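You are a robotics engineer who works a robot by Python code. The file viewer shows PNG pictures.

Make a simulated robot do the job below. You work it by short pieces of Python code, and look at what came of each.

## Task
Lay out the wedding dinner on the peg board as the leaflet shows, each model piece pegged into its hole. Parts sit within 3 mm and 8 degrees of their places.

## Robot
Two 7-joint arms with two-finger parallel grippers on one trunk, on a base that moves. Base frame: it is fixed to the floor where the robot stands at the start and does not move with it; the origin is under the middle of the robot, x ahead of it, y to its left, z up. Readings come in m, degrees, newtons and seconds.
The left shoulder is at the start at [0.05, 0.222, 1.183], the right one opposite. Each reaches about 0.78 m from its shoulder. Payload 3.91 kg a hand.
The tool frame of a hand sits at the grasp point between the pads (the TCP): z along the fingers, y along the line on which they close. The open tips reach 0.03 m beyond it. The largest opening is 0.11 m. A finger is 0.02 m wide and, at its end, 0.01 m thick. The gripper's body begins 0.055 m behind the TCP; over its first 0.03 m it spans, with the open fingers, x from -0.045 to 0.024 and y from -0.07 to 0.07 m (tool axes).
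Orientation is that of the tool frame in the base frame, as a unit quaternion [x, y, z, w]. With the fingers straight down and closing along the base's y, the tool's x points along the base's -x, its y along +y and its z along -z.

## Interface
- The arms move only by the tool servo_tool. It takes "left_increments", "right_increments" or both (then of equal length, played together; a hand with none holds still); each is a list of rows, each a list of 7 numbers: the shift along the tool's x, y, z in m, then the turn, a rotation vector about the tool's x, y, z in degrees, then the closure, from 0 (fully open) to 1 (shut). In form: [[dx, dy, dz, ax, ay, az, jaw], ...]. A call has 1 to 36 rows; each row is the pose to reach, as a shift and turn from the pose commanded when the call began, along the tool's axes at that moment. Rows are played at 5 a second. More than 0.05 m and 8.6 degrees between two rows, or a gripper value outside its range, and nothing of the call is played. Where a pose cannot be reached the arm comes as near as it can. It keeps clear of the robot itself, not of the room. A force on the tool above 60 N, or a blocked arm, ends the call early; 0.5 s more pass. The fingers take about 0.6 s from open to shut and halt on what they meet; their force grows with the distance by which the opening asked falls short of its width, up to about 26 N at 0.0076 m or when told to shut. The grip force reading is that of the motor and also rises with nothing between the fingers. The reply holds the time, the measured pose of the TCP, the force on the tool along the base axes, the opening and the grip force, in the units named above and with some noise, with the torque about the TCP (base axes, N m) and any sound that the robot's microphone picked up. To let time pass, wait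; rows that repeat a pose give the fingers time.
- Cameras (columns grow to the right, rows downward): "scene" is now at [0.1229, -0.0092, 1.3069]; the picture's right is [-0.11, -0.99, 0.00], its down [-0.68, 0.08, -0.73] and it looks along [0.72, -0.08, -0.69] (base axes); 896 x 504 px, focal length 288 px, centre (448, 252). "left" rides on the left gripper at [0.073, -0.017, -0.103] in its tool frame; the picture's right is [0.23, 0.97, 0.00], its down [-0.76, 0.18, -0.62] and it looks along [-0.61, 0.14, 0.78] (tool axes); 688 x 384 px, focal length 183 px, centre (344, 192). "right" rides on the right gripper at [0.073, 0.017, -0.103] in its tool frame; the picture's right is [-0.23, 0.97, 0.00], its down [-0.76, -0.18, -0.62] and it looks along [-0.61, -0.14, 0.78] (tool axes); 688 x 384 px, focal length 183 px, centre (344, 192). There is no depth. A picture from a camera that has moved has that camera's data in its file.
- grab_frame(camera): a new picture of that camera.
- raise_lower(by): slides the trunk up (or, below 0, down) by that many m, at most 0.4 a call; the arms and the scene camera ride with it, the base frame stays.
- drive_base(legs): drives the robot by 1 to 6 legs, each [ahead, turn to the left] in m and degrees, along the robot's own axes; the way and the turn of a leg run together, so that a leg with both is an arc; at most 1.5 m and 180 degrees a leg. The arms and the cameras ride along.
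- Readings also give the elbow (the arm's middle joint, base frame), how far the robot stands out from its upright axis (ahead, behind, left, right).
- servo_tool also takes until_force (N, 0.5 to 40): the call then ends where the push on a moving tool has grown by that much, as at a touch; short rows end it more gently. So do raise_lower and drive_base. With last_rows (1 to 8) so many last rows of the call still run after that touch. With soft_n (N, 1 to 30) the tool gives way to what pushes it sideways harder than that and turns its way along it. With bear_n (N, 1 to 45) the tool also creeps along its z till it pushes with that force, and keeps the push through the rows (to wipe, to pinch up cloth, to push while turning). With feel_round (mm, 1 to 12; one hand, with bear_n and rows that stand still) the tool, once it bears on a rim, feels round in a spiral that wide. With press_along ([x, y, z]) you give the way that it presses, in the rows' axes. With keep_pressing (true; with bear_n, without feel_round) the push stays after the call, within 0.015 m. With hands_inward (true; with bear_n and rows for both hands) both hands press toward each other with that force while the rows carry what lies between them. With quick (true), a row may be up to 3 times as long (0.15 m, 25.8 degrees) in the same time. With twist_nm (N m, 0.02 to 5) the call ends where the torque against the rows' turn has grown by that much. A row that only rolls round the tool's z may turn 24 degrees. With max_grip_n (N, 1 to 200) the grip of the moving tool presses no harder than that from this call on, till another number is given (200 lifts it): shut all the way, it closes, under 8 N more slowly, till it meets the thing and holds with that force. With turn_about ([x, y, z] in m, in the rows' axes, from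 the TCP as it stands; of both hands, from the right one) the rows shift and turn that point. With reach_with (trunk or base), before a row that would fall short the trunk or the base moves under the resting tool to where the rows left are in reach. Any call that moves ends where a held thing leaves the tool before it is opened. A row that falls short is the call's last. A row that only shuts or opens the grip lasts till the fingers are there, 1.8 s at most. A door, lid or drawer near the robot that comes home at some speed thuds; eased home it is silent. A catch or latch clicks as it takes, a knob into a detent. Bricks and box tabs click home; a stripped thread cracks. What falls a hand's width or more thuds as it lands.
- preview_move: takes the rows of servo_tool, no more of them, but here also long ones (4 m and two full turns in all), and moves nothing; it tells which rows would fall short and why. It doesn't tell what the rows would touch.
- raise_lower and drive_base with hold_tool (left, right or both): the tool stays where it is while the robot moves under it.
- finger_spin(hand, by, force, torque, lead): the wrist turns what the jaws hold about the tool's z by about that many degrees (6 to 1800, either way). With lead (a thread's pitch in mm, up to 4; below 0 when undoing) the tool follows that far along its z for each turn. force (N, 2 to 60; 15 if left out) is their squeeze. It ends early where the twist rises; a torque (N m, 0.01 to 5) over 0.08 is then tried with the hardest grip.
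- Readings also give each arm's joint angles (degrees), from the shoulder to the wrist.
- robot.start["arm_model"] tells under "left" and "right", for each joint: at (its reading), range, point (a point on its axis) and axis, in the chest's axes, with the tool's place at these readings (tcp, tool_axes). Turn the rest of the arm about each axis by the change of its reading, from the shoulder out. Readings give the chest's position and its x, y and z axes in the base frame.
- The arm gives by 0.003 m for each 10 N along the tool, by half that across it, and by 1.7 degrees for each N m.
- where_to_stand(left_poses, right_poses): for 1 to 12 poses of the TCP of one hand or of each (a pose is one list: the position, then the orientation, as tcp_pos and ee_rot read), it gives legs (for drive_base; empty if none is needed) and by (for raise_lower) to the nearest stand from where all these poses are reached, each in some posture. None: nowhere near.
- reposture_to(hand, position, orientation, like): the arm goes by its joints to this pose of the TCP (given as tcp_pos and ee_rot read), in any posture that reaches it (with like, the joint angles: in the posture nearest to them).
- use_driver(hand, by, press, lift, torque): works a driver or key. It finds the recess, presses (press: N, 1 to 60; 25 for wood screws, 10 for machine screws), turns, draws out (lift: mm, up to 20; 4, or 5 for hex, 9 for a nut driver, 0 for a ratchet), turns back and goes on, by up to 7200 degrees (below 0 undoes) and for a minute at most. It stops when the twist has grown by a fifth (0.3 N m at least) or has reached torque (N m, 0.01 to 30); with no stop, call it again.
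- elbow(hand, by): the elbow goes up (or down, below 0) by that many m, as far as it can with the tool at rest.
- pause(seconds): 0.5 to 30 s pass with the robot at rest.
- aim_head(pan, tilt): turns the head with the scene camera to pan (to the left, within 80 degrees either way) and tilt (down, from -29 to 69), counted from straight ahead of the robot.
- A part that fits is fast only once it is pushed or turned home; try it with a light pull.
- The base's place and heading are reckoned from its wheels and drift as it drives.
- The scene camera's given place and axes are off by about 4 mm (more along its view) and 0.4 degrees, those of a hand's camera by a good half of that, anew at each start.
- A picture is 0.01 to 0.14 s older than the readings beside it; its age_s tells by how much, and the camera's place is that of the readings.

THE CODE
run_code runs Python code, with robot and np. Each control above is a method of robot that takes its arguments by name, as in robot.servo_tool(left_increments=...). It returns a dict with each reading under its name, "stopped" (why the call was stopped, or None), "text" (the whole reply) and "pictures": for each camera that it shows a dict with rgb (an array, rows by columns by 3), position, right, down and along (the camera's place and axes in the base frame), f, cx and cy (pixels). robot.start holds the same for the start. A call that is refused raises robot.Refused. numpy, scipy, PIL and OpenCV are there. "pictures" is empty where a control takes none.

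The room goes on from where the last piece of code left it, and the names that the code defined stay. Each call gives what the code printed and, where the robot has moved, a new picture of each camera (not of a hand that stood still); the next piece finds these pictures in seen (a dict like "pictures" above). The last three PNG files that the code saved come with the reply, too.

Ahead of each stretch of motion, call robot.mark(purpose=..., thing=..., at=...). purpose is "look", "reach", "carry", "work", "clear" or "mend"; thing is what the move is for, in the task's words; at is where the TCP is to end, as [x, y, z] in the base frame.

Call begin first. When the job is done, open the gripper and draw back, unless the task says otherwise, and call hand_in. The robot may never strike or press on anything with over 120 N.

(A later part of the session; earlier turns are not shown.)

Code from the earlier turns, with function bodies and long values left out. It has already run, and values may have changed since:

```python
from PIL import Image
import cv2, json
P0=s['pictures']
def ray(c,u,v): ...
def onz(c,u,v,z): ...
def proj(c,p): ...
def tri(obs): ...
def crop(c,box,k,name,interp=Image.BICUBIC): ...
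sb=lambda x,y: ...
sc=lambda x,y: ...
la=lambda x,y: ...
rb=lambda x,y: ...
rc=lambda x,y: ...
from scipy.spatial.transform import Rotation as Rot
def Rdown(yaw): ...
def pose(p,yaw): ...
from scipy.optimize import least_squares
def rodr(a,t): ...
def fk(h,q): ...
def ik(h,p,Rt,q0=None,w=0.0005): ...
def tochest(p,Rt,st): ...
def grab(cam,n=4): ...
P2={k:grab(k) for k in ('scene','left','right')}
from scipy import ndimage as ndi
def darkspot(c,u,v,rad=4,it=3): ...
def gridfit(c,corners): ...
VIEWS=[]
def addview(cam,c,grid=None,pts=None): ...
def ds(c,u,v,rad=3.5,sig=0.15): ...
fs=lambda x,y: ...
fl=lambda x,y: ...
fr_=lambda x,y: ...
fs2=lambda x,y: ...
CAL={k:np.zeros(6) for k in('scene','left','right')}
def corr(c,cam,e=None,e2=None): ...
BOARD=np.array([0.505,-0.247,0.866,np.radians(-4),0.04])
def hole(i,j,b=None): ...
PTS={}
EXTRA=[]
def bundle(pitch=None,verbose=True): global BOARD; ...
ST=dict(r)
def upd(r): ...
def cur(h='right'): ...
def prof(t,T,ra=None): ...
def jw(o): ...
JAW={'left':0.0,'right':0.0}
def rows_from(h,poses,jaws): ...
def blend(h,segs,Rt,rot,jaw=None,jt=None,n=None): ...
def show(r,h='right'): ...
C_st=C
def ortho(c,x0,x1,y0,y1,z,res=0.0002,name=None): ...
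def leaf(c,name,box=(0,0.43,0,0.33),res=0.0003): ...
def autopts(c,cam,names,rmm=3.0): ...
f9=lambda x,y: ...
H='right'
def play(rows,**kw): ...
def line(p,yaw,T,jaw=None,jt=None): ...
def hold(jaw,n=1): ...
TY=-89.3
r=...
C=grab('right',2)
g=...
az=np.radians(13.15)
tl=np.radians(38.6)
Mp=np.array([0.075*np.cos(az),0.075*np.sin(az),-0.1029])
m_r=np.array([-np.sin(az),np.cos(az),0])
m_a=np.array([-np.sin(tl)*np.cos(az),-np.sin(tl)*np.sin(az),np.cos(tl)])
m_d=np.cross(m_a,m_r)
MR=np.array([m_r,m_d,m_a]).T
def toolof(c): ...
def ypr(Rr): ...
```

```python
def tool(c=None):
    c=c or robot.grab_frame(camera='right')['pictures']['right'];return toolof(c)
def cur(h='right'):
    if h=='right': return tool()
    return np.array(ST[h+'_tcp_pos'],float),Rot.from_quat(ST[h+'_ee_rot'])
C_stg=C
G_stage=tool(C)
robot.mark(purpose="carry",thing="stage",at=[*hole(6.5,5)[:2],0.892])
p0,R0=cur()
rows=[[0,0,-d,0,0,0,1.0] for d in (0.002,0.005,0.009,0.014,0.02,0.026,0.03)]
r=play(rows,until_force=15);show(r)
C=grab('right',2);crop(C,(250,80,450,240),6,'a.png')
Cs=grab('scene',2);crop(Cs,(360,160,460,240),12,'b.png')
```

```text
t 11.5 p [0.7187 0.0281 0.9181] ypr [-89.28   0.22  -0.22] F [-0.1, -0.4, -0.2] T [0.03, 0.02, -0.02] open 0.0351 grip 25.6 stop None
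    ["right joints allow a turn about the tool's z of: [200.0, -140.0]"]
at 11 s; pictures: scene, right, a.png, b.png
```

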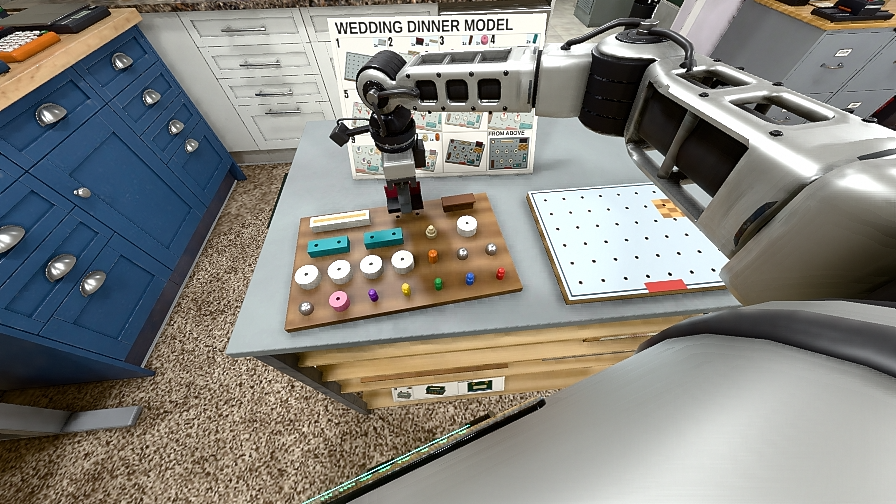

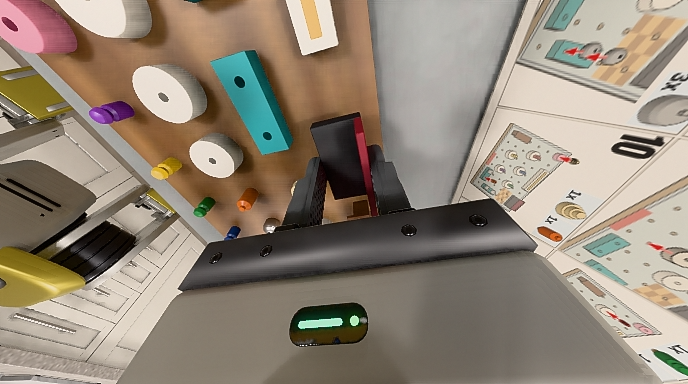

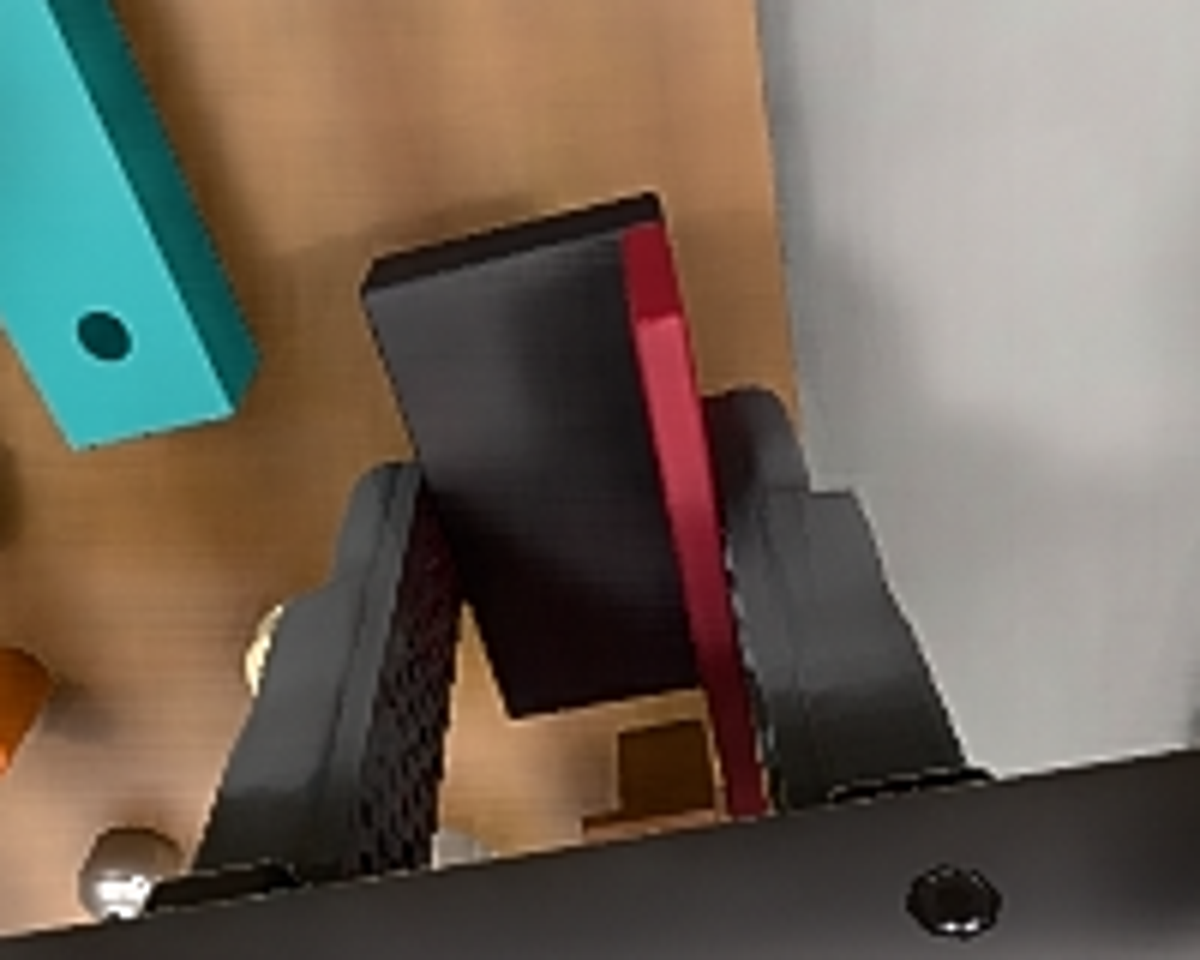

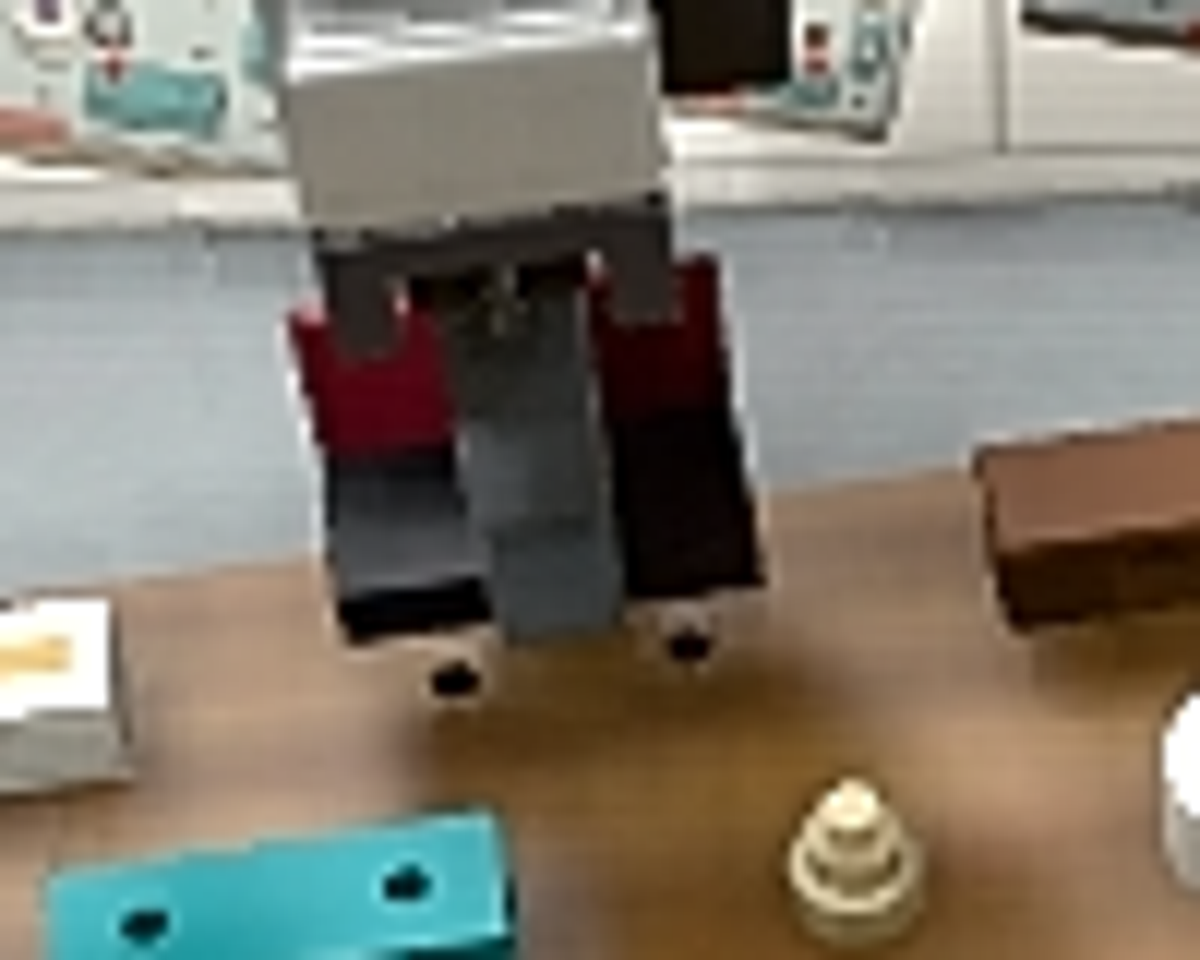

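```python
C_stl=C
import inspect
SP,SR=0.0007,np.radians(0.08)
def bundle(pitch=0.04,verbose=True):
    global BOARD
    from scipy.sparse import lil_matrix
    names=sorted({n for v in VIEWS for n in v['pts']})
    names=[n for n in names if sum(n in v['pts'] for v in VIEWS)>=2]
    for n in names:
        if n not in PTS: PTS[n]=tri([(corr(v['c'],v['cam']),*v['pts'][n][:2]) for v in VIEWS if n in v['pts']])[0]
    cams=['scene','left','right'];nv=len(VIEWS)
    x0=np.r_[np.concatenate([CAL[k] for k in cams]),BOARD,np.concatenate([v.get('e2',np.zeros(6)) for v in VIEWS]),np.concatenate([PTS[n] for n in names])]
    pri={'scene':np.r_[.004,.004,.007,[np.radians(.4)]*3],'left':np.r_[.0024,.0024,.004,[np.radians(.24)]*3]};pri['right']=pri['left']
    ix={n:i for i,n in enumerate(names)}
    def f(x):
        out=[];b=x[18:23];P=x[23+6*nv:].reshape(-1,3)
        for k,cam in enumerate(cams): out.append(x[6*k:6*k+6]/pri[cam])
        for vi,v in enumerate(VIEWS):
            k=cams.index(v['cam']);e2=x[23+6*vi:29+6*vi];c=corr(v['c'],v['cam'],x[6*k:6*k+6],e2)
            out.append(e2/np.r_[[SP]*3,[SR]*3])
            if v['grid']:
                ij=np.array(list(v['grid']));out.append(((proj(c,hole(ij[:,0],ij[:,1],b))-np.array(list(v['grid'].values())))/0.2).ravel())
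            nn=[n for n in v['pts'] if n in ix]
            if nn:
                o=np.array([v['pts'][n] for n in nn]);out.append(((proj(c,P[[ix[n] for n in nn]])-o[:,:2])/o[:,2:]).ravel())
        if pitch: out.append([(b[4]-pitch)/1e-5])
        for g in EXTRA: out.append(np.atleast_1d(g(b,{n:P[ix[n]] for n in names},x[12:18])))
        return np.concatenate(out)
    r=least_squares(f,x0,x_scale=1e-3,loss='soft_l1',f_scale=2.0,max_nfev=12)
    x=r.x;sd=np.sqrt(np.diag(np.linalg.inv(r.jac.T@r.jac)))
    for k,cam in enumerate(cams): CAL[cam]=x[6*k:6*k+6]
    BOARD=x[18:23]
    for n in names: PTS[n]=x[23+6*nv:].reshape(-1,3)[ix[n]]
    for vi,v in enumerate(VIEWS): v['e2']=x[23+6*vi:29+6*vi]
    if verbose:
        print('rms',np.sqrt(np.mean(r.fun**2)))
        for k,cam in enumerate(cams): print(cam,np.round(CAL[cam][:3]*1e3,2),np.round(np.degrees(CAL[cam][3:]),2),'sd',np.round(sd[6*k:6*k+3]*1e3,2),np.round(np.degrees(sd[6*k+3:6*k+6]),2))
        print('board',BOARD[:3],np.degrees(BOARD[3]),BOARD[4],'sd',sd[18:23]*1e3)
        for v in VIEWS[-4:]: print('  e2',v['cam'],np.round(v['e2'][:3]*1e3,2),np.round(np.degrees(v['e2'][3:]),3))
    return names
def vc(v): return corr(v['c'],v['cam'],None,v['e2'])
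vg=addview('right',C_stg,None,autopts(C_stg,'right',['w3','w4','tB1','tB2']))
vl=addview('right',C_stl,None,autopts(C_stl,'right',['w3','w4','tB1','tB2']))
names=bundle()
f6=lambda x,y:(250+x/6,80+y/6)
zt=PTS['tB1'][2]-0.0185;print('tray z',zt)
for n,p,z in [('bNL',(375,262),zt),('bFL',(657,191),zt),('NL',(361,294),zt+.01),('NR',(509,719),zt+.01),('FL',(665,222),zt+.01),('TLn',(637,320),zt+.04),('TLf',(684,314),zt+.04)]:
    print(n,onz(vc(vg),*f6(*p),z))
for p in [(455,680),(688,646)]:
    q=darkspot(Cs,360+p[0]/12,160+p[1]/12,2.5);print('tray hole',onz(corr(Cs,'scene'),*q[0],zt))
for n,v in [('tB1',vg),('w3',vg)]:
    c=vc(v);im=ortho(c,PTS[n][0]-0.006,PTS[n][0]+0.006,PTS[n][1]-0.006,PTS[n][1]+0.006,PTS[n][2],0.0001).astype(float).mean(2)
    th=(im[60,60]+im[5,5])/2;print(n,'hole dia',2*np.sqrt((im<th).sum()*0.01/np.pi))
c=vc(VIEWS[2]);p=hole(2,0);im=ortho(c,p[0]-0.008,p[0]+0.008,p[1]-0.008,p[1]+0.008,p[2],0.0001).astype(float).mean(2);th=(im[80,80]+im[5,5])/2;print('board hole dia',2*np.sqrt((im<th).sum()*0.01/np.pi))
```

```text
rms 0.39188288394311876
scene [0.11 1.27 1.49] [-0.16 -0.31  0.07] sd [1.39 1.58 2.02] [0.1  0.13 0.15]
left [ 2.34 -0.7   0.23] [-0.08 -0.01  0.02] sd [1.24 1.68 2.05] [0.18 0.16 0.15]
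right [-1.44  1.23 -0.53] [-0.28  0.01  0.1 ] sd [0.74 1.43 1.77] [0.09 0.11 0.13]
board [ 0.5049 -0.2475  0.8585] -4.258228528659038 0.039999432812656444 sd [0.8745 0.7355 2.2153 2.7117 0.01  ]
  e2 right [-0.16  0.25 -0.15] [-0.027  0.019 -0.031]
  e2 right [ 0.19  0.22 -0.22] [-0.015 -0.021  0.037]
  e2 right [0.47 0.13 0.17] [0.004 0.009 0.004]
  e2 right [-0.65 -0.52  0.18] [ 0.011 -0.006  0.   ]
tray z 0.8553674191961461
bNL [0.6991 0.0619 0.8554]
bFL [0.7344 0.0627 0.8554]
NL [0.6988 0.0616 0.8654]
NR [ 0.6994 -0.0058  0.8654]
FL [0.7346 0.0621 0.8654]
TLn [0.7302 0.0634 0.8954]
TLf [0.7345 0.0631 0.8954]
tray hole [0.7166 0.0476 0.8554]
tray hole [0.7171 0.0078 0.8554]
tB1 hole dia 6.995040793603159
w3 hole dia 6.347070126871181
board hole dia 6.500678463803609
at 11 s; pictures: none, as the robot has not moved
```

```python
TZ=zt
def basis(c): return np.array([c['right'],c['down'],c['along']]).T
def inhand(c,P,yaw):  # c corrected camera; piece base centre P and yaw (deg) -> camera frame
    B=basis(c);return dict(p=B.T@(np.array(P)-c['position']),R=B.T@Rot.from_euler('z',yaw,degrees=True).as_matrix())
def piece_now(c,ih):
    B=basis(c);return c['position']+B@ih['p'],Rot.from_matrix(B@ih['R'])
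def tool_for(ih,P,yaw,craw=None,ccor=None):
    """tool pose (as cur() reads it) that brings the held piece to P, yaw"""
    craw=craw or robot.grab_frame(camera='right')['pictures']['right'];ccor=ccor or corr(craw,'right')
    p0,R0=toolof(craw);Pn,Rn=piece_now(ccor,ih);D=Rot.from_euler('z',yaw,degrees=True)*Rn.inv()
    return np.array(P)+D.apply(p0-Pn),D*R0
def travel(pt,Rt,ztop,jaw=None,jt=None,v=0.22,lead=0.6,T1=1.0,T3=1.0,delay=0.0):
    p0,R0=cur();d=np.array(pt)-p0;dist=np.linalg.norm(d[:2]);ang=np.degrees((Rt*R0.inv()).magnitude())
    T2=max(dist/v+0.6,ang/40+0.6,1.0);T2=np.ceil(T2/0.2)*0.2
    ztop=max(ztop,p0[2],pt[2]);up=ztop-p0[2]
    if up<0.001: lead=0
    segs=[([0,0,up],delay,T1),([d[0],d[1],0],delay+lead,T2),([0,0,pt[2]-ztop],delay+lead+T2-0.6,T3)]
    return blend(H,segs,Rt,(delay+lead,T2),jaw,jt or (delay+lead+0.2,0.8))
BY=np.degrees(BOARD[3])
IH=inhand(vc(vg),[0.7169,0.0281,TZ],0.65)
pt,Rt=tool_for(IH,hole(6.5,5)+[0,0,0.015],BY);print(pt,ypr(Rt))
rows=travel(pt,Rt,0.945,lead=0.4,T1=0.8)
pv=robot.preview_move(right_increments=rows)['text'];print(len(rows),pv)
if 'every row' in pv:
    r=play(rows);show(r)
    C=grab('right',3);crop(C,(0,0,688,260),2,'a.png')
```

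```text
[ 0.6854 -0.5211  0.9067] [-94.11   0.14  -0.29]
20 every row is in reach
t 15.7 p [ 0.6842 -0.5209  0.9102] ypr [-93.83  -0.05  -0.28] F [0.4, -0.7, -0.3] T [-0.03, 0.0, 0.0] open 0.0351 grip 25.8 stop None
    ["right joints allow a turn about the tool's z of: [260.0, -70.0]"]
at 16 s; pictures: scene, right, a.png
```

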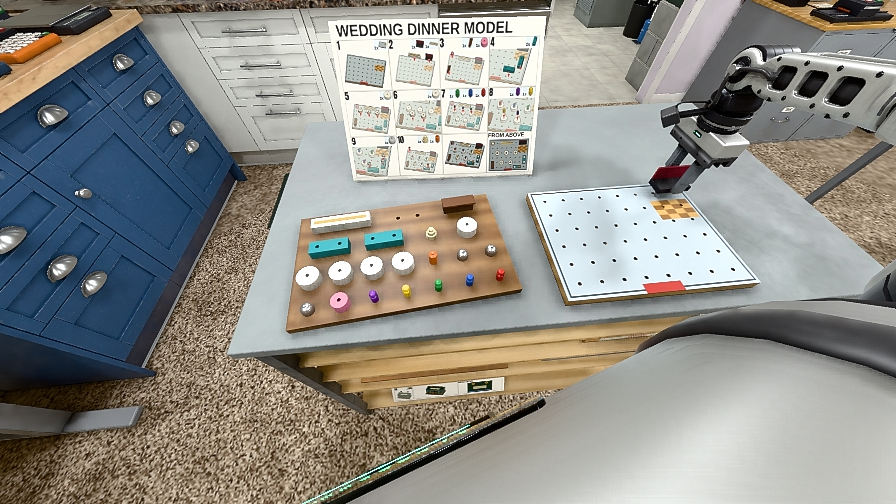

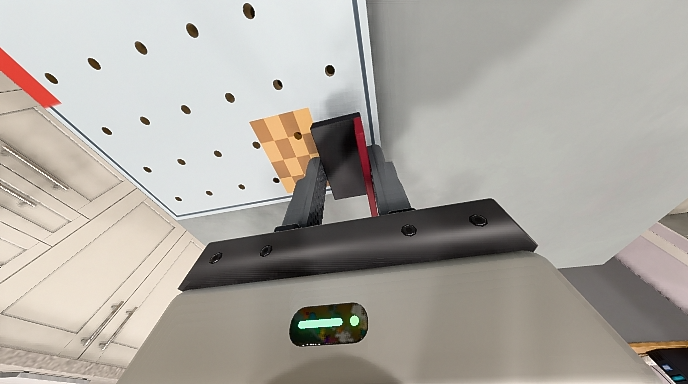

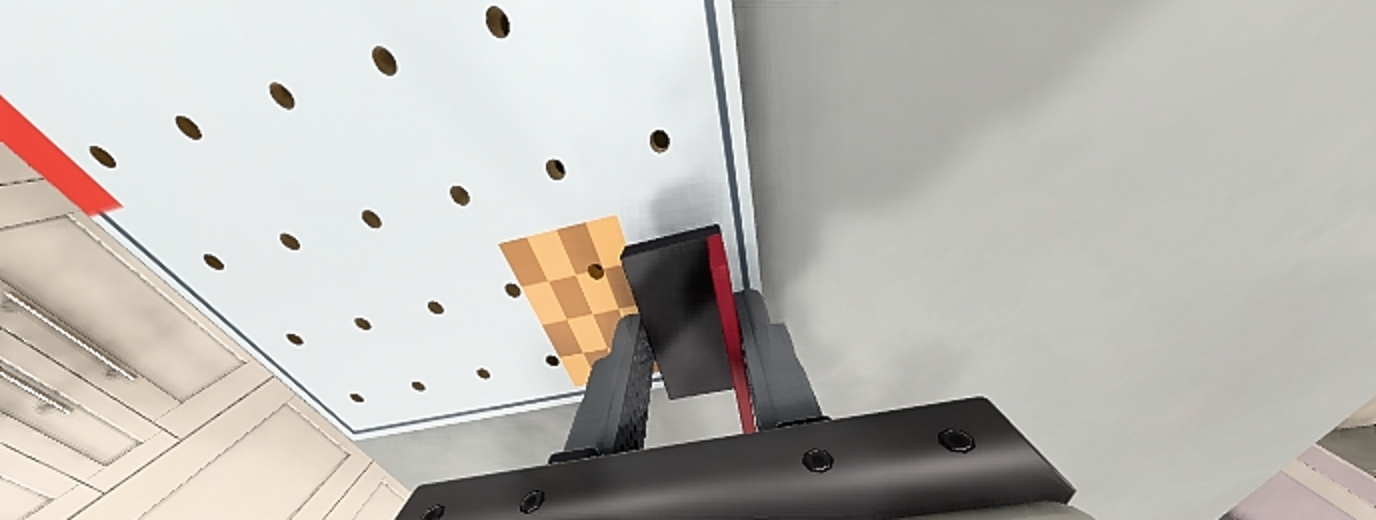

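```python
def holefit(cc,P,dia=0.0065,tol=0.0035,half=0.008):
    P=np.array(P)
    if (P-cc['position'])@cc['along']<0.03: return None
    uv=proj(cc,P+np.array([[a,b,0] for a in(-1,1) for b in(-1,1)])*dia*0.85)
    Hh,Ww=cc['rgb'].shape[:2]
    if uv.min()<1 or uv[:,0].max()>Ww-1 or uv[:,1].max()>Hh-1: return None
    res=0.0002;im=ortho(cc,P[0]-half,P[0]+half,P[1]-half,P[1]+half,P[2],res).astype(float)
    g=im@np.array([0.3,0.59,0.11]);n0,n1=g.shape;I,J=np.mgrid[:n0,:n1];X=half-I*res;Y=half-J*res
    cx=cy=0
    for it in range(3):
        d=np.hypot(X-cx,Y-cy);ring=g[(d>dia*0.72)&(d<dia*0.95)]
        if len(ring)<20: return None
        bg=np.median(ring);inn=np.percentile(g[d<dia*0.5],60 if it else 25)
        if inn>bg*0.8: return None
        m=ndi.binary_fill_holes(g<(bg+inn)/2);lab,k=ndi.label(m)
        l=lab[d<dia*0.5];l=l[l>0]
        if not len(l): return None
        m=lab==np.bincount(l).argmax();cx,cy=X[m].mean(),Y[m].mean()
    D=2*np.sqrt(m.sum()/np.pi)*res;ev=np.linalg.eigvalsh(np.cov(X[m],Y[m]))
    if not(0.8*dia<D<1.2*dia) or ev[1]/ev[0]>1.5 or np.hypot(cx,cy)>tol or ring.std()>0.2*bg: return None
    return proj(cc,P+[cx,cy,0]),D
def boardgrid(c,cam='right'):
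    cc=corr(c,cam);out={}
    for i in range(8):
        for j in range(6):
            if i>=6 and j in(3,4): continue
            q=holefit(cc,hole(i,j))
            if q: out[(i,j)]=q[0]
    return out
def pnp(c,P,uv,cam='right',sig=0.2):
    P=np.array(P);uv=np.array(uv)
    f=lambda e:np.r_[e/np.r_[[SP]*3,[SR]*3],((proj(corr(c,cam,None,e),P)-uv)/sig).ravel()]
    r=least_squares(f,np.zeros(6),x_scale=1e-3,loss='soft_l1',f_scale=1.5)
    return corr(c,cam,None,r.x),r.x,np.sqrt(np.mean(r.fun[6:]**2))*sig
g=boardgrid(C);print(len(g),list(g))
vh=addview('right',C,g,None)
names=bundle();BY=np.degrees(BOARD[3])
print('tB1',PTS['tB1'])
Pn,Rn=piece_now(vc(vh),IH);print('piece',Pn,Rn.as_euler('ZYX',degrees=True),'target',hole(6.5,5),BY)
print('grasp check',[onz(vc(vg),*f6(*p),PTS['tB1'][2]-0.0085) for p in [(361,294),(509,719),(665,222)]])
```

```text
16 [(4, 0), (4, 1), (4, 2), (4, 3), (5, 0), (5, 1), (5, 2), (5, 3), (5, 4), (5, 5), (6, 0), (6, 1), (6, 2), (7, 0), (7, 1), (7, 2)]
rms 0.38826122299991994
scene [0.13 0.98 2.  ] [-0.16 -0.31  0.04] sd [1.08 1.56 2.  ] [0.1  0.11 0.11]
left [ 1.91 -0.78  0.39] [-0.08  0.01 -0.01] sd [1.18 1.64 2.01] [0.18 0.15 0.12]
right [-1.42  1.42 -0.31] [-0.3   0.04  0.03] sd [0.56 1.42 1.76] [0.07 0.08 0.09]
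board [ 0.5055 -0.2475  0.8585] -4.223384306703481 0.03999774011363204 sd [0.6101 0.5483 2.2061 1.5602 0.01  ]
  e2 right [ 0.2   0.04 -0.39] [-0.005 -0.029  0.05 ]
  e2 right [ 0.44 -0.02 -0.02] [0.01  0.002 0.01 ]
  e2 right [-0.68 -0.71  0.02] [ 0.018 -0.012  0.005]
  e2 right [0.04 0.54 0.46] [-0.035  0.037 -0.053]
tB1 [0.6569 0.0971 0.8741]
piece [ 0.6836 -0.5227  0.8771] [-3.8448  0.0251 -0.2382] target [ 0.6858 -0.5215  0.8585] -4.223384306703481
grasp check [array([0.6988, 0.0616, 0.8656]), array([ 0.6995, -0.0058,  0.8656]), array([0.7346, 0.0621, 0.8656])]
at 16 s; pictures: none, as the robot has not moved
```

```python
def insert_rows(pt,Rt,over=0.002,first=0.004,step=0.004):
    p0,R0=cur();dz=p0[2]-pt[2]+over
    poses=[(np.r_[p0[:2]+(pt[:2]-p0[:2])*0.7,p0[2]-first*0.3],Rt),(np.r_[pt[:2],p0[2]-first],Rt)]
    n=int(np.ceil((dz-first)/step))
    for k in range(1,n+1): poses.append((np.r_[pt[:2],p0[2]-first-(dz-first)*k/n],Rt))
    return rows_from(H,poses,[JAW[H]]*len(poses))
def where(ih,tgt,n=2):
    global C
    C=grab('right',n);g=boardgrid(C)
    if len(g)>=4: cc,e,rms=pnp(C,[hole(*k) for k in g],list(g.values()))
    else: cc,rms=corr(C,'right'),-1
    Pn,Rn=piece_now(cc,ih);print('  holes',len(g),'rms %.2f'%rms,'off mm',np.round((Pn-tgt)*1e3,2),'ypr',np.round(Rn.as_euler('ZYX',degrees=True)-[BY,0,0],2))
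    return cc,g
pt,Rt=tool_for(IH,hole(6.5,5),BY,C,vc(vh));print(pt)
r=play(insert_rows(pt,Rt),until_force=6);show(r)
cc,g=where(IH,hole(6.5,5))
crop(C,(250,80,450,240),6,'a.png')
```

```text
[ 0.6863 -0.5199  0.8917]
t 17.4 p [ 0.687  -0.5208  0.9024] ypr [-94.22  -0.24  -0.3 ] F [-0.2, 0.8, -0.5] T [0.01, 0.0, 0.03] open 0.0351 grip 25.8 stop stopped in row 6 (right hand): the force on the tool changed by as much as was asked; the commanded pose now lies on the row's line, as far along as the tool got
    ["right joints allow a turn about the tool's z of: [260.0, -70.0]", "stopped in row 6 (right hand): the force on the tool changed by as much as was asked; the commanded pose now lies on the row's line, as far along as the tool got"]
  holes 16 rms 0.07 off mm [0.83 0.16 9.3 ] ypr [-0.11  0.02 -0.28]
at 17 s; pictures: scene, right, a.png
```

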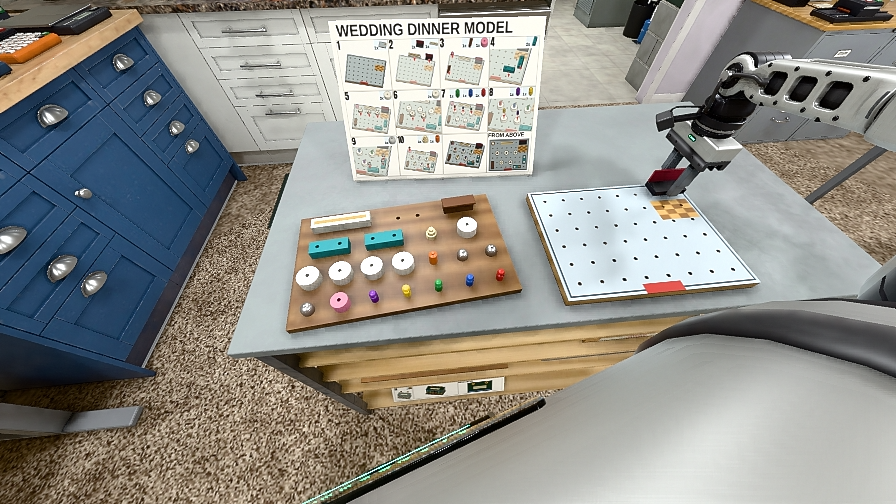

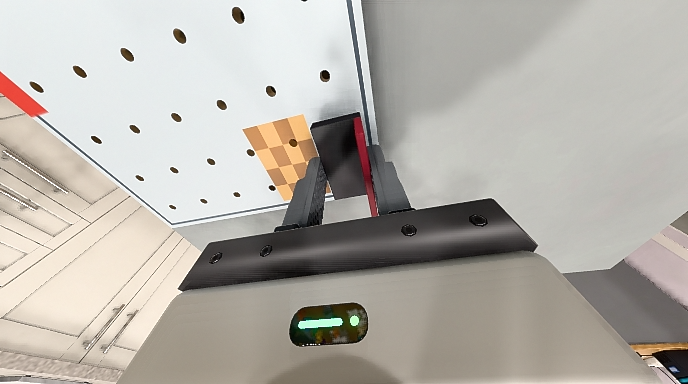

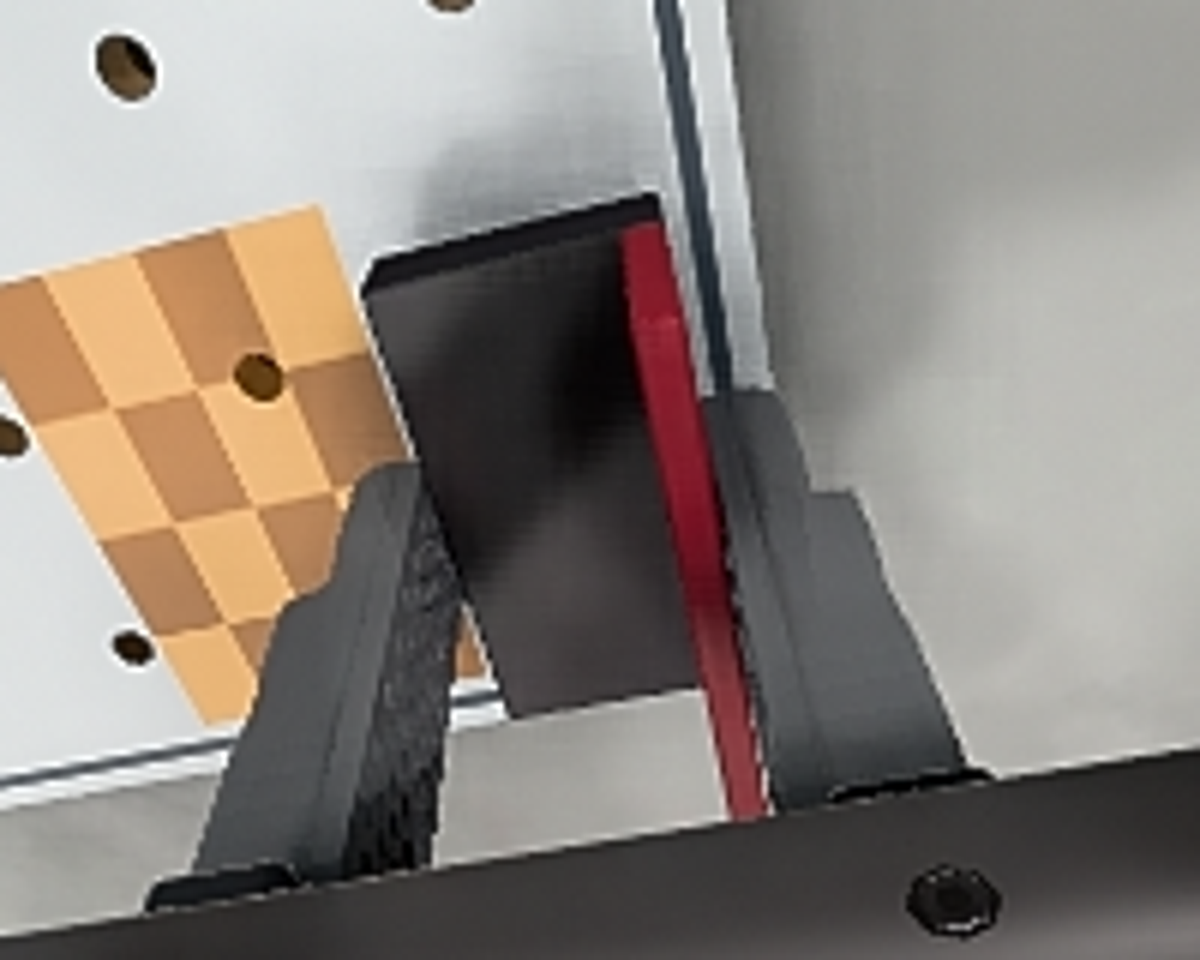

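```python
pt,Rt=tool_for(IH,hole(6.5,5),BY,C,cc);p0,R0=cur();print(pt-p0)
poses=[(np.r_[pt[:2],p0[2]+0.0003],R0)]+[(np.r_[pt[:2],p0[2]-d],R0) for d in (0.001,0.004,0.008,0.012)]
r=play(rows_from(H,poses,[1.0]*5),until_force=6);show(r)
cc,g=where(IH,hole(6.5,5))
```

```text
[-0.0009 -0.0003 -0.0093]
t 19.1 p [ 0.684  -0.5213  0.8925] ypr [-94.28  -0.13  -0.34] F [-0.7, -1.0, 1.8] T [-0.01, 0.0, -0.02] open 0.0351 grip 26.0 stop stopped in row 5 (right hand): the force on the tool changed by as much as was asked; the commanded pose now lies on the row's line, as far along as the tool got
    ["right joints allow a turn about the tool's z of: [260.0, -70.0]", "stopped in row 5 (right hand): the force on the tool changed by as much as was asked; the commanded pose now lies on the row's line, as far along as the tool got"]
  holes 16 rms 0.04 off mm [-0.59 -0.32  0.67] ypr [-0.11  0.05 -0.25]
at 19 s; pictures: scene, right
```

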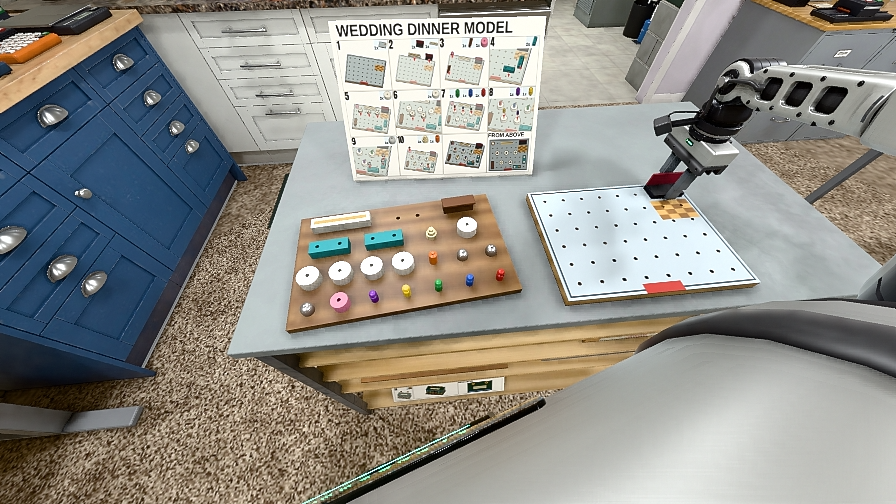

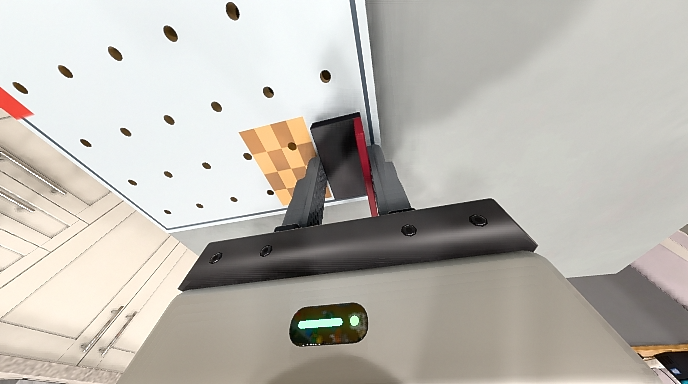

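```python
robot.mark(purpose="work",thing="stage",at=[0.685,-0.521,0.891])
r=play(hold(1.0,4),bear_n=15);show(r)
cc,g=where(IH,hole(6.5,5))
crop(C,(250,80,450,240),6,'a.png')
Cs=grab('scene',2);crop(Cs,(630,150,720,220),12,'b.png')
```

```text
t 20.1 p [ 0.6839 -0.5213  0.8924] ypr [-94.36  -0.13  -0.21] F [-1.3, -2.8, 14.6] T [0.03, 0.16, 0.04] open 0.0351 grip 26.0 stop None
    ["right joints allow a turn about the tool's z of: [260.0, -70.0]"]
  holes 16 rms 0.04 off mm [-0.65 -0.33  0.55] ypr [-0.2  -0.07 -0.26]
at 20 s; pictures: scene, a.png, b.png
```

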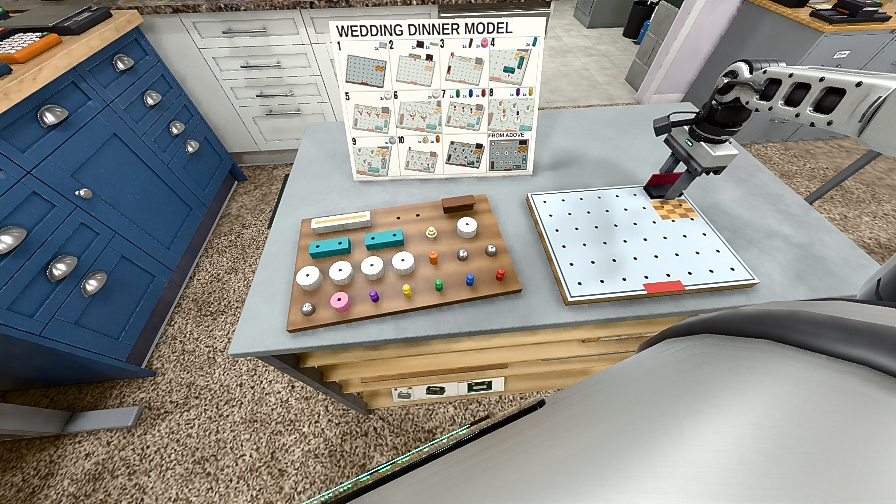

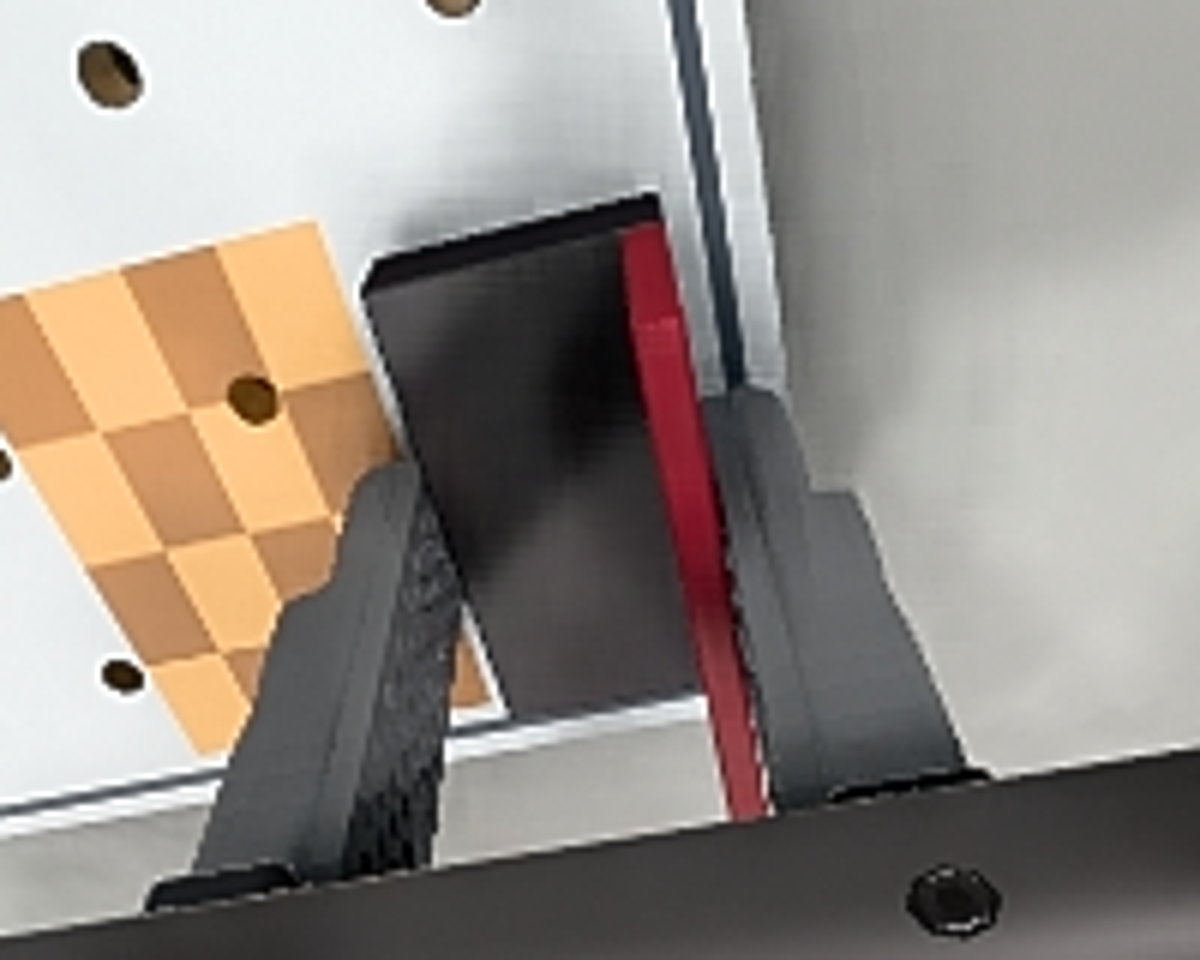

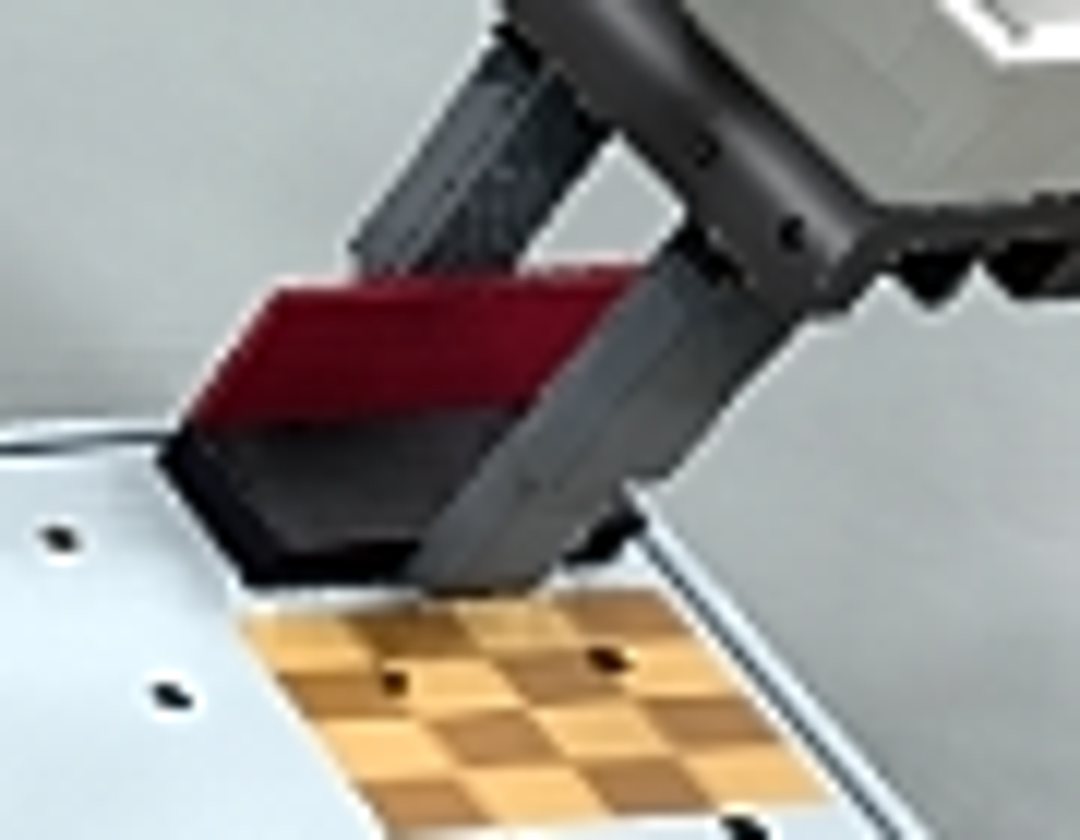

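```python
r=play([[0,0,-0.001,0,0,0,1],[0,0,-0.002,0,0,0,1],[0,0,-0.002,0,0,0,1],[0,0,-0.002,0,0,0,1]]);show(r)
cc,g=where(IH,hole(6.5,5))
```

```text
t 21.0 p [ 0.684  -0.5213  0.8925] ypr [-94.38  -0.15  -0.24] F [-0.9, -3.1, 11.9] T [0.05, 0.14, 0.01] open 0.0351 grip 26.0 stop None
    ["right joints allow a turn about the tool's z of: [260.0, -70.0]"]
  holes 16 rms 0.04 off mm [-0.66 -0.33  0.53] ypr [-0.22 -0.03 -0.27]
at 21 s; pictures: scene
```

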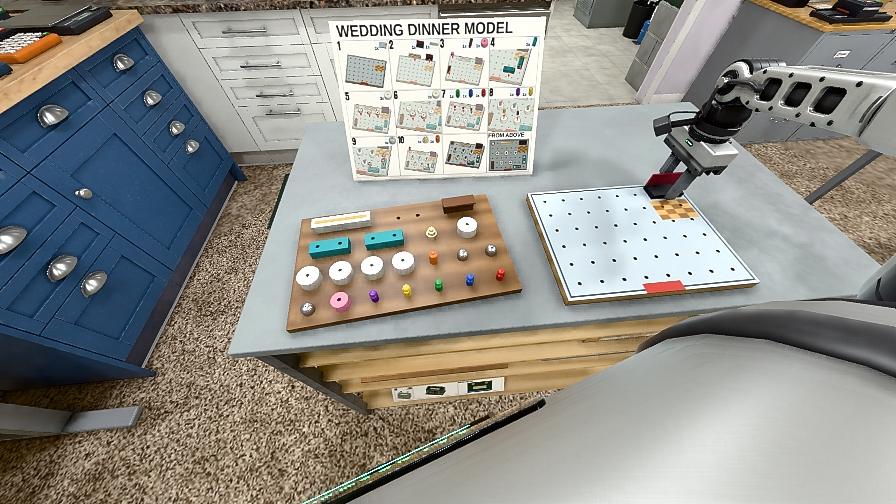

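```python
r=play([[0,0,-0.003,0,0,0,1],[0,0,-0.0055,0,0,0,1],[0,0,-0.0055,0,0,0,1],[0,0,-0.0055,0,0,0,1]]);show(r)
cc,g=where(IH,hole(6.5,5))
```

```text
t 21.9 p [ 0.684  -0.5213  0.8926] ypr [-94.34  -0.21  -0.33] F [0.5, -2.3, 0.0] T [-0.09, 0.0, -0.04] open 0.0351 grip 26.4 stop None
    ["right joints allow a turn about the tool's z of: [260.0, -70.0]"]
  holes 16 rms 0.04 off mm [-0.65 -0.31  0.66] ypr [-0.19  0.04 -0.34]
at 22 s; pictures: scene
```

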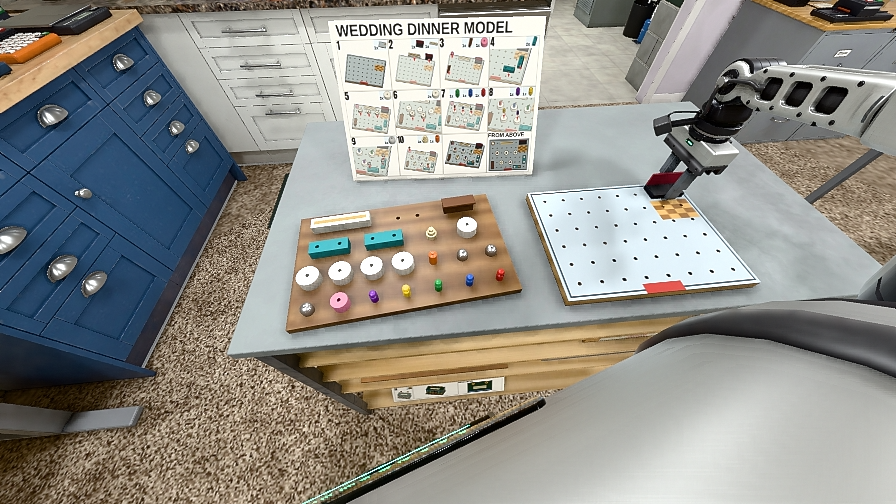

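```python
r=play([[0,0,-0.002,0,0,0,1]]*3);show(r)
cc,g=where(IH,hole(6.5,5))
```

```text
t 22.6 p [ 0.6856 -0.5196  0.8931] ypr [-94.23  -0.17  -0.42] F [-0.2, -2.7, -1.8] T [-0.09, 0.0, 0.0] open 0.0351 grip 26.0 stop None
    ["right joints allow a turn about the tool's z of: [260.0, -70.0]"]
  holes 16 rms 0.04 off mm [-0.65 -0.27  1.75] ypr [-0.1   0.11 -0.41]
at 23 s; pictures: scene
```

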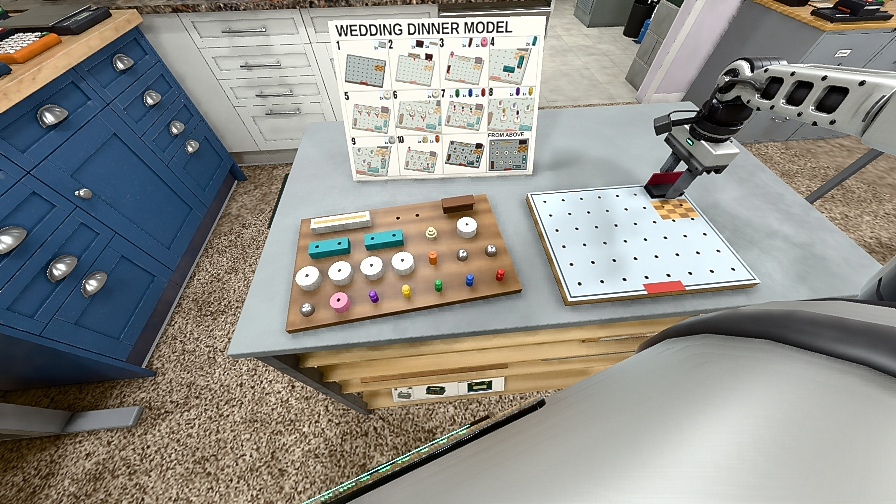

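```python
def edgefit(cc,z,P0,nrm,half=0.003,step=0.0001):
    t=np.arange(-half,half+1e-9,step);Pw=P0[:,None,:]+t[None,:,None]*nrm[:,None,:]
    uv=proj(cc,np.concatenate([Pw,np.full(Pw.shape[:2]+(1,),z)],-1)).astype(np.float32)-0.5
    im=cv2.remap(cc['rgb'].astype(np.float32),uv[...,0],uv[...,1],cv2.INTER_CUBIC)
    gr=np.linalg.norm(ndi.gaussian_filter1d(im,3,axis=1,order=1),axis=2)*np.exp(-(t/half)**2*0.7)
    gr0=np.linalg.norm(ndi.gaussian_filter1d(im,3,axis=1,order=1),axis=2)
    k=gr.argmax(1)
    for i in range(len(k)):
        a,b=max(k[i]-4,0),min(k[i]+5,len(t));k[i]=a+gr0[i,a:b].argmax()
    Hh,Ww=cc['rgb'].shape[:2];ok=(uv[...,0].min(1)>0)&(uv[...,1].min(1)>0)&(uv[...,0].max(1)<Ww-1)&(uv[...,1].max(1)<Hh-1)
    return P0+t[k][:,None]*nrm,gr0[np.arange(len(k)),k]*ok
def rectfit(cc,ctr,yaw,Lg,Wd,z,skip=0.0,name=None):
    x=np.array([ctr[0],ctr[1],np.radians(yaw),Wd/2,Lg/2])
    for half in(0.003,0.0015):
        ex=np.array([np.cos(x[2]),np.sin(x[2])]);ey=np.array([-ex[1],ex[0]]);P0=[];N=[];sd=[]
        for sg in(-1,1):
            for a in np.linspace(-x[4]+0.003,x[4]-0.003,24):
                if -skip*1.8<a<skip: continue
                P0.append(x[:2]+sg*x[3]*ex+a*ey);N.append(sg*ex);sd.append((sg,0))
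            for a in np.linspace(-x[3]+0.003,x[3]-0.003,10): P0.append(x[:2]+sg*x[4]*ey+a*ex);N.append(sg*ey);sd.append((0,sg))
        Q,w=edgefit(cc,z,np.array(P0),np.array(N),half);sd=np.array(sd);ok=w>0.8;Q,sd=Q[ok],sd[ok]
        def f(x):
            ex=np.array([np.cos(x[2]),np.sin(x[2])]);ey=np.array([-ex[1],ex[0]]);d=Q-x[:2]
            return np.r_[(sd[:,0]*(d@ex)+sd[:,1]*(d@ey)-np.where(sd[:,0]!=0,x[3],x[4]))/0.0002,(x[3]-Wd/2)/0.001,(x[4]-Lg/2)/0.001]
        rs=least_squares(f,x,x_scale=1e-3,loss='cauchy');x=rs.x
    if name:
        m=Lg/2+0.012;im=ortho(cc,x[0]-m,x[0]+m,x[1]-m,x[1]+m,z,0.00015).copy()
        for q in Q: cv2.circle(im,(int((x[1]+m-q[1])/0.00015),int((x[0]+m-q[0])/0.00015)),2,(255,0,0),-1)
        Image.fromarray(im).save(name)
    print('  rect',x[:2],'yaw %.2f W %.1f L %.1f'%(np.degrees(x[2]),x[3]*2e3,x[4]*2e3),'inl',(abs(rs.fun)<1.5).sum(),'/',len(rs.fun))
    return x[:2],np.degrees(x[2])
TZ=PTS['tB1'][2]-0.0185
print('head right end',[onz(vc(vg),*p,TZ+0.0185) for p in [(294,57),(337,45)]],PTS['hNL'],PTS['hFL'])
hc,hy=rectfit(vc(VIEWS[0]),[0.7163,0.1605],0.65,0.108,0.024,TZ+0.0185)
r=play([[0,0,d,0,0,0,1] for d in(0.002,0.004,0.006)],until_force=6);show(r)
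cc,g=where(IH,hole(6.5,5))
def leave(opening,nxt,thing,pt,Rt,ztop,nopen,zgr):
    p0,_=cur()
    robot.mark(purpose="clear",thing=thing,at=[float(p0[0]),float(p0[1]),float(ztop)])
    r=play(hold(jw(opening)))
    robot.mark(purpose="reach",thing=nxt,at=[float(pt[0]),float(pt[1]),float(zgr)])
    rows=travel(pt,Rt,ztop,jw(nopen))
    r=play(rows);show(r);print('  arrival error mm',np.round((cur()[0]-pt)*1e3,1));return r
pt=np.array([hc[0],hc[1],0.925])
print(robot.preview_move(right_increments=travel(pt,Rdown(TY),0.95,jw(0.04)))['text'])
```

```text
head right end [array([0.7051, 0.102 , 0.8741]), array([0.7282, 0.102 , 0.8741])] [0.7036 0.2135 0.874 ] [0.7279 0.2141 0.8734]
  rect [0.7159 0.1606] yaw 0.78 W 24.2 L 106.0 inl 26 / 66
t 23.9 p [ 0.6853 -0.5216  0.8933] ypr [-94.24  -0.08  -0.3 ] F [0.0, -0.5, 0.4] T [-0.01, 0.01, 0.03] open 0.0351 grip 25.6 stop stopped in row 3 (right hand): the force on the tool changed by as much as was asked; the commanded pose now lies on the row's line, as far along as the tool got
    ["right joints allow a turn about the tool's z of: [260.0, -70.0]", "stopped in row 3 (right hand): the force on the tool changed by as much as was asked; the commanded pose now lies on the row's line, as far along as the tool got"]
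  holes 16 rms 0.05 off mm [-0.54 -0.34  0.67] ypr [-0.1   0.03 -0.25]
every row is in reach
at 24 s; pictures: scene
```

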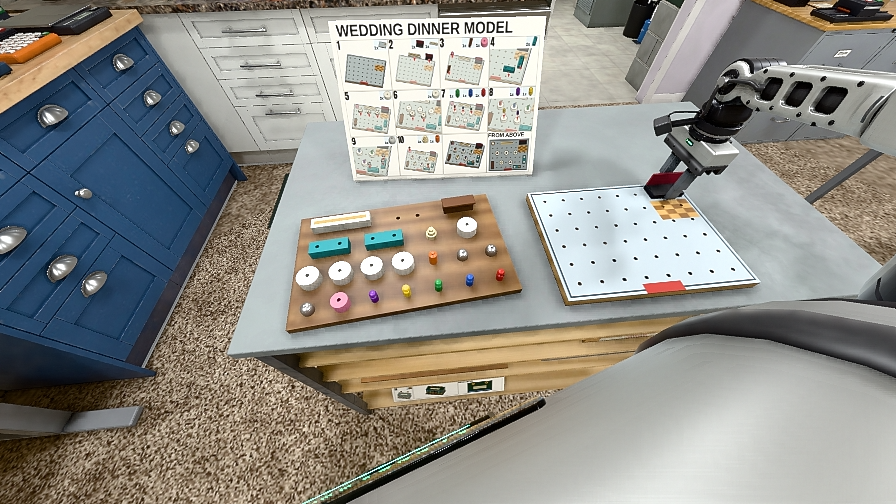

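```python
pt=np.array([0.7163,0.158,0.922])
r=leave(0.05,"head table","stage",pt,Rdown(TY),0.952,0.04,0.89)
C=grab('right',3);C_h=C
def traycam(c,names):
    cc=corr(c,'right');P=[];uv=[];pp={}
    for n in names:
        q=holefit(cc,PTS[n],dia=0.007 if n[0] in 'tp' else 0.0063)
        if q: P.append(PTS[n]);uv.append(q[0]);pp[n]=(q[0][0],q[0][1],0.2)
    if len(P)>=2:
        cc,e,rms=pnp(c,P,uv);print('  tray pnp',list(pp),'rms %.2f'%rms,np.round(e[:3]*1e3,2))
    return cc,pp
ONTRAY=['w1','w2','w3','w4','w5','pink','tA1','tA2','tB1','tB2']
cc,pp=traycam(C,ONTRAY)
hc,hy=rectfit(cc,[0.7163,0.158],0.65,0.112,0.024,TZ+0.0185,name='a.png')
Cs=grab('scene',2);crop(Cs,(520,150,770,310),5,'b.png')
```

```text
t 29.8 p [0.7189 0.1571 0.9236] ypr [-89.5    0.07   0.04] F [-0.2, -0.2, -0.3] T [-0.01, -0.01, 0.01] open 0.0399 grip 0.0 stop None
    ["right joints allow a turn about the tool's z of: [200.0, -140.0]"]
  arrival error mm [ 2.6 -0.9  1.6]
  tray pnp ['w1', 'w2', 'w3', 'pink', 'tA1', 'tA2'] rms 0.11 [-0.29  0.06  0.12]
  rect [0.716  0.1576] yaw 0.80 W 24.4 L 111.7 inl 59 / 70
at 30 s; pictures: scene, right, a.png, b.png
```

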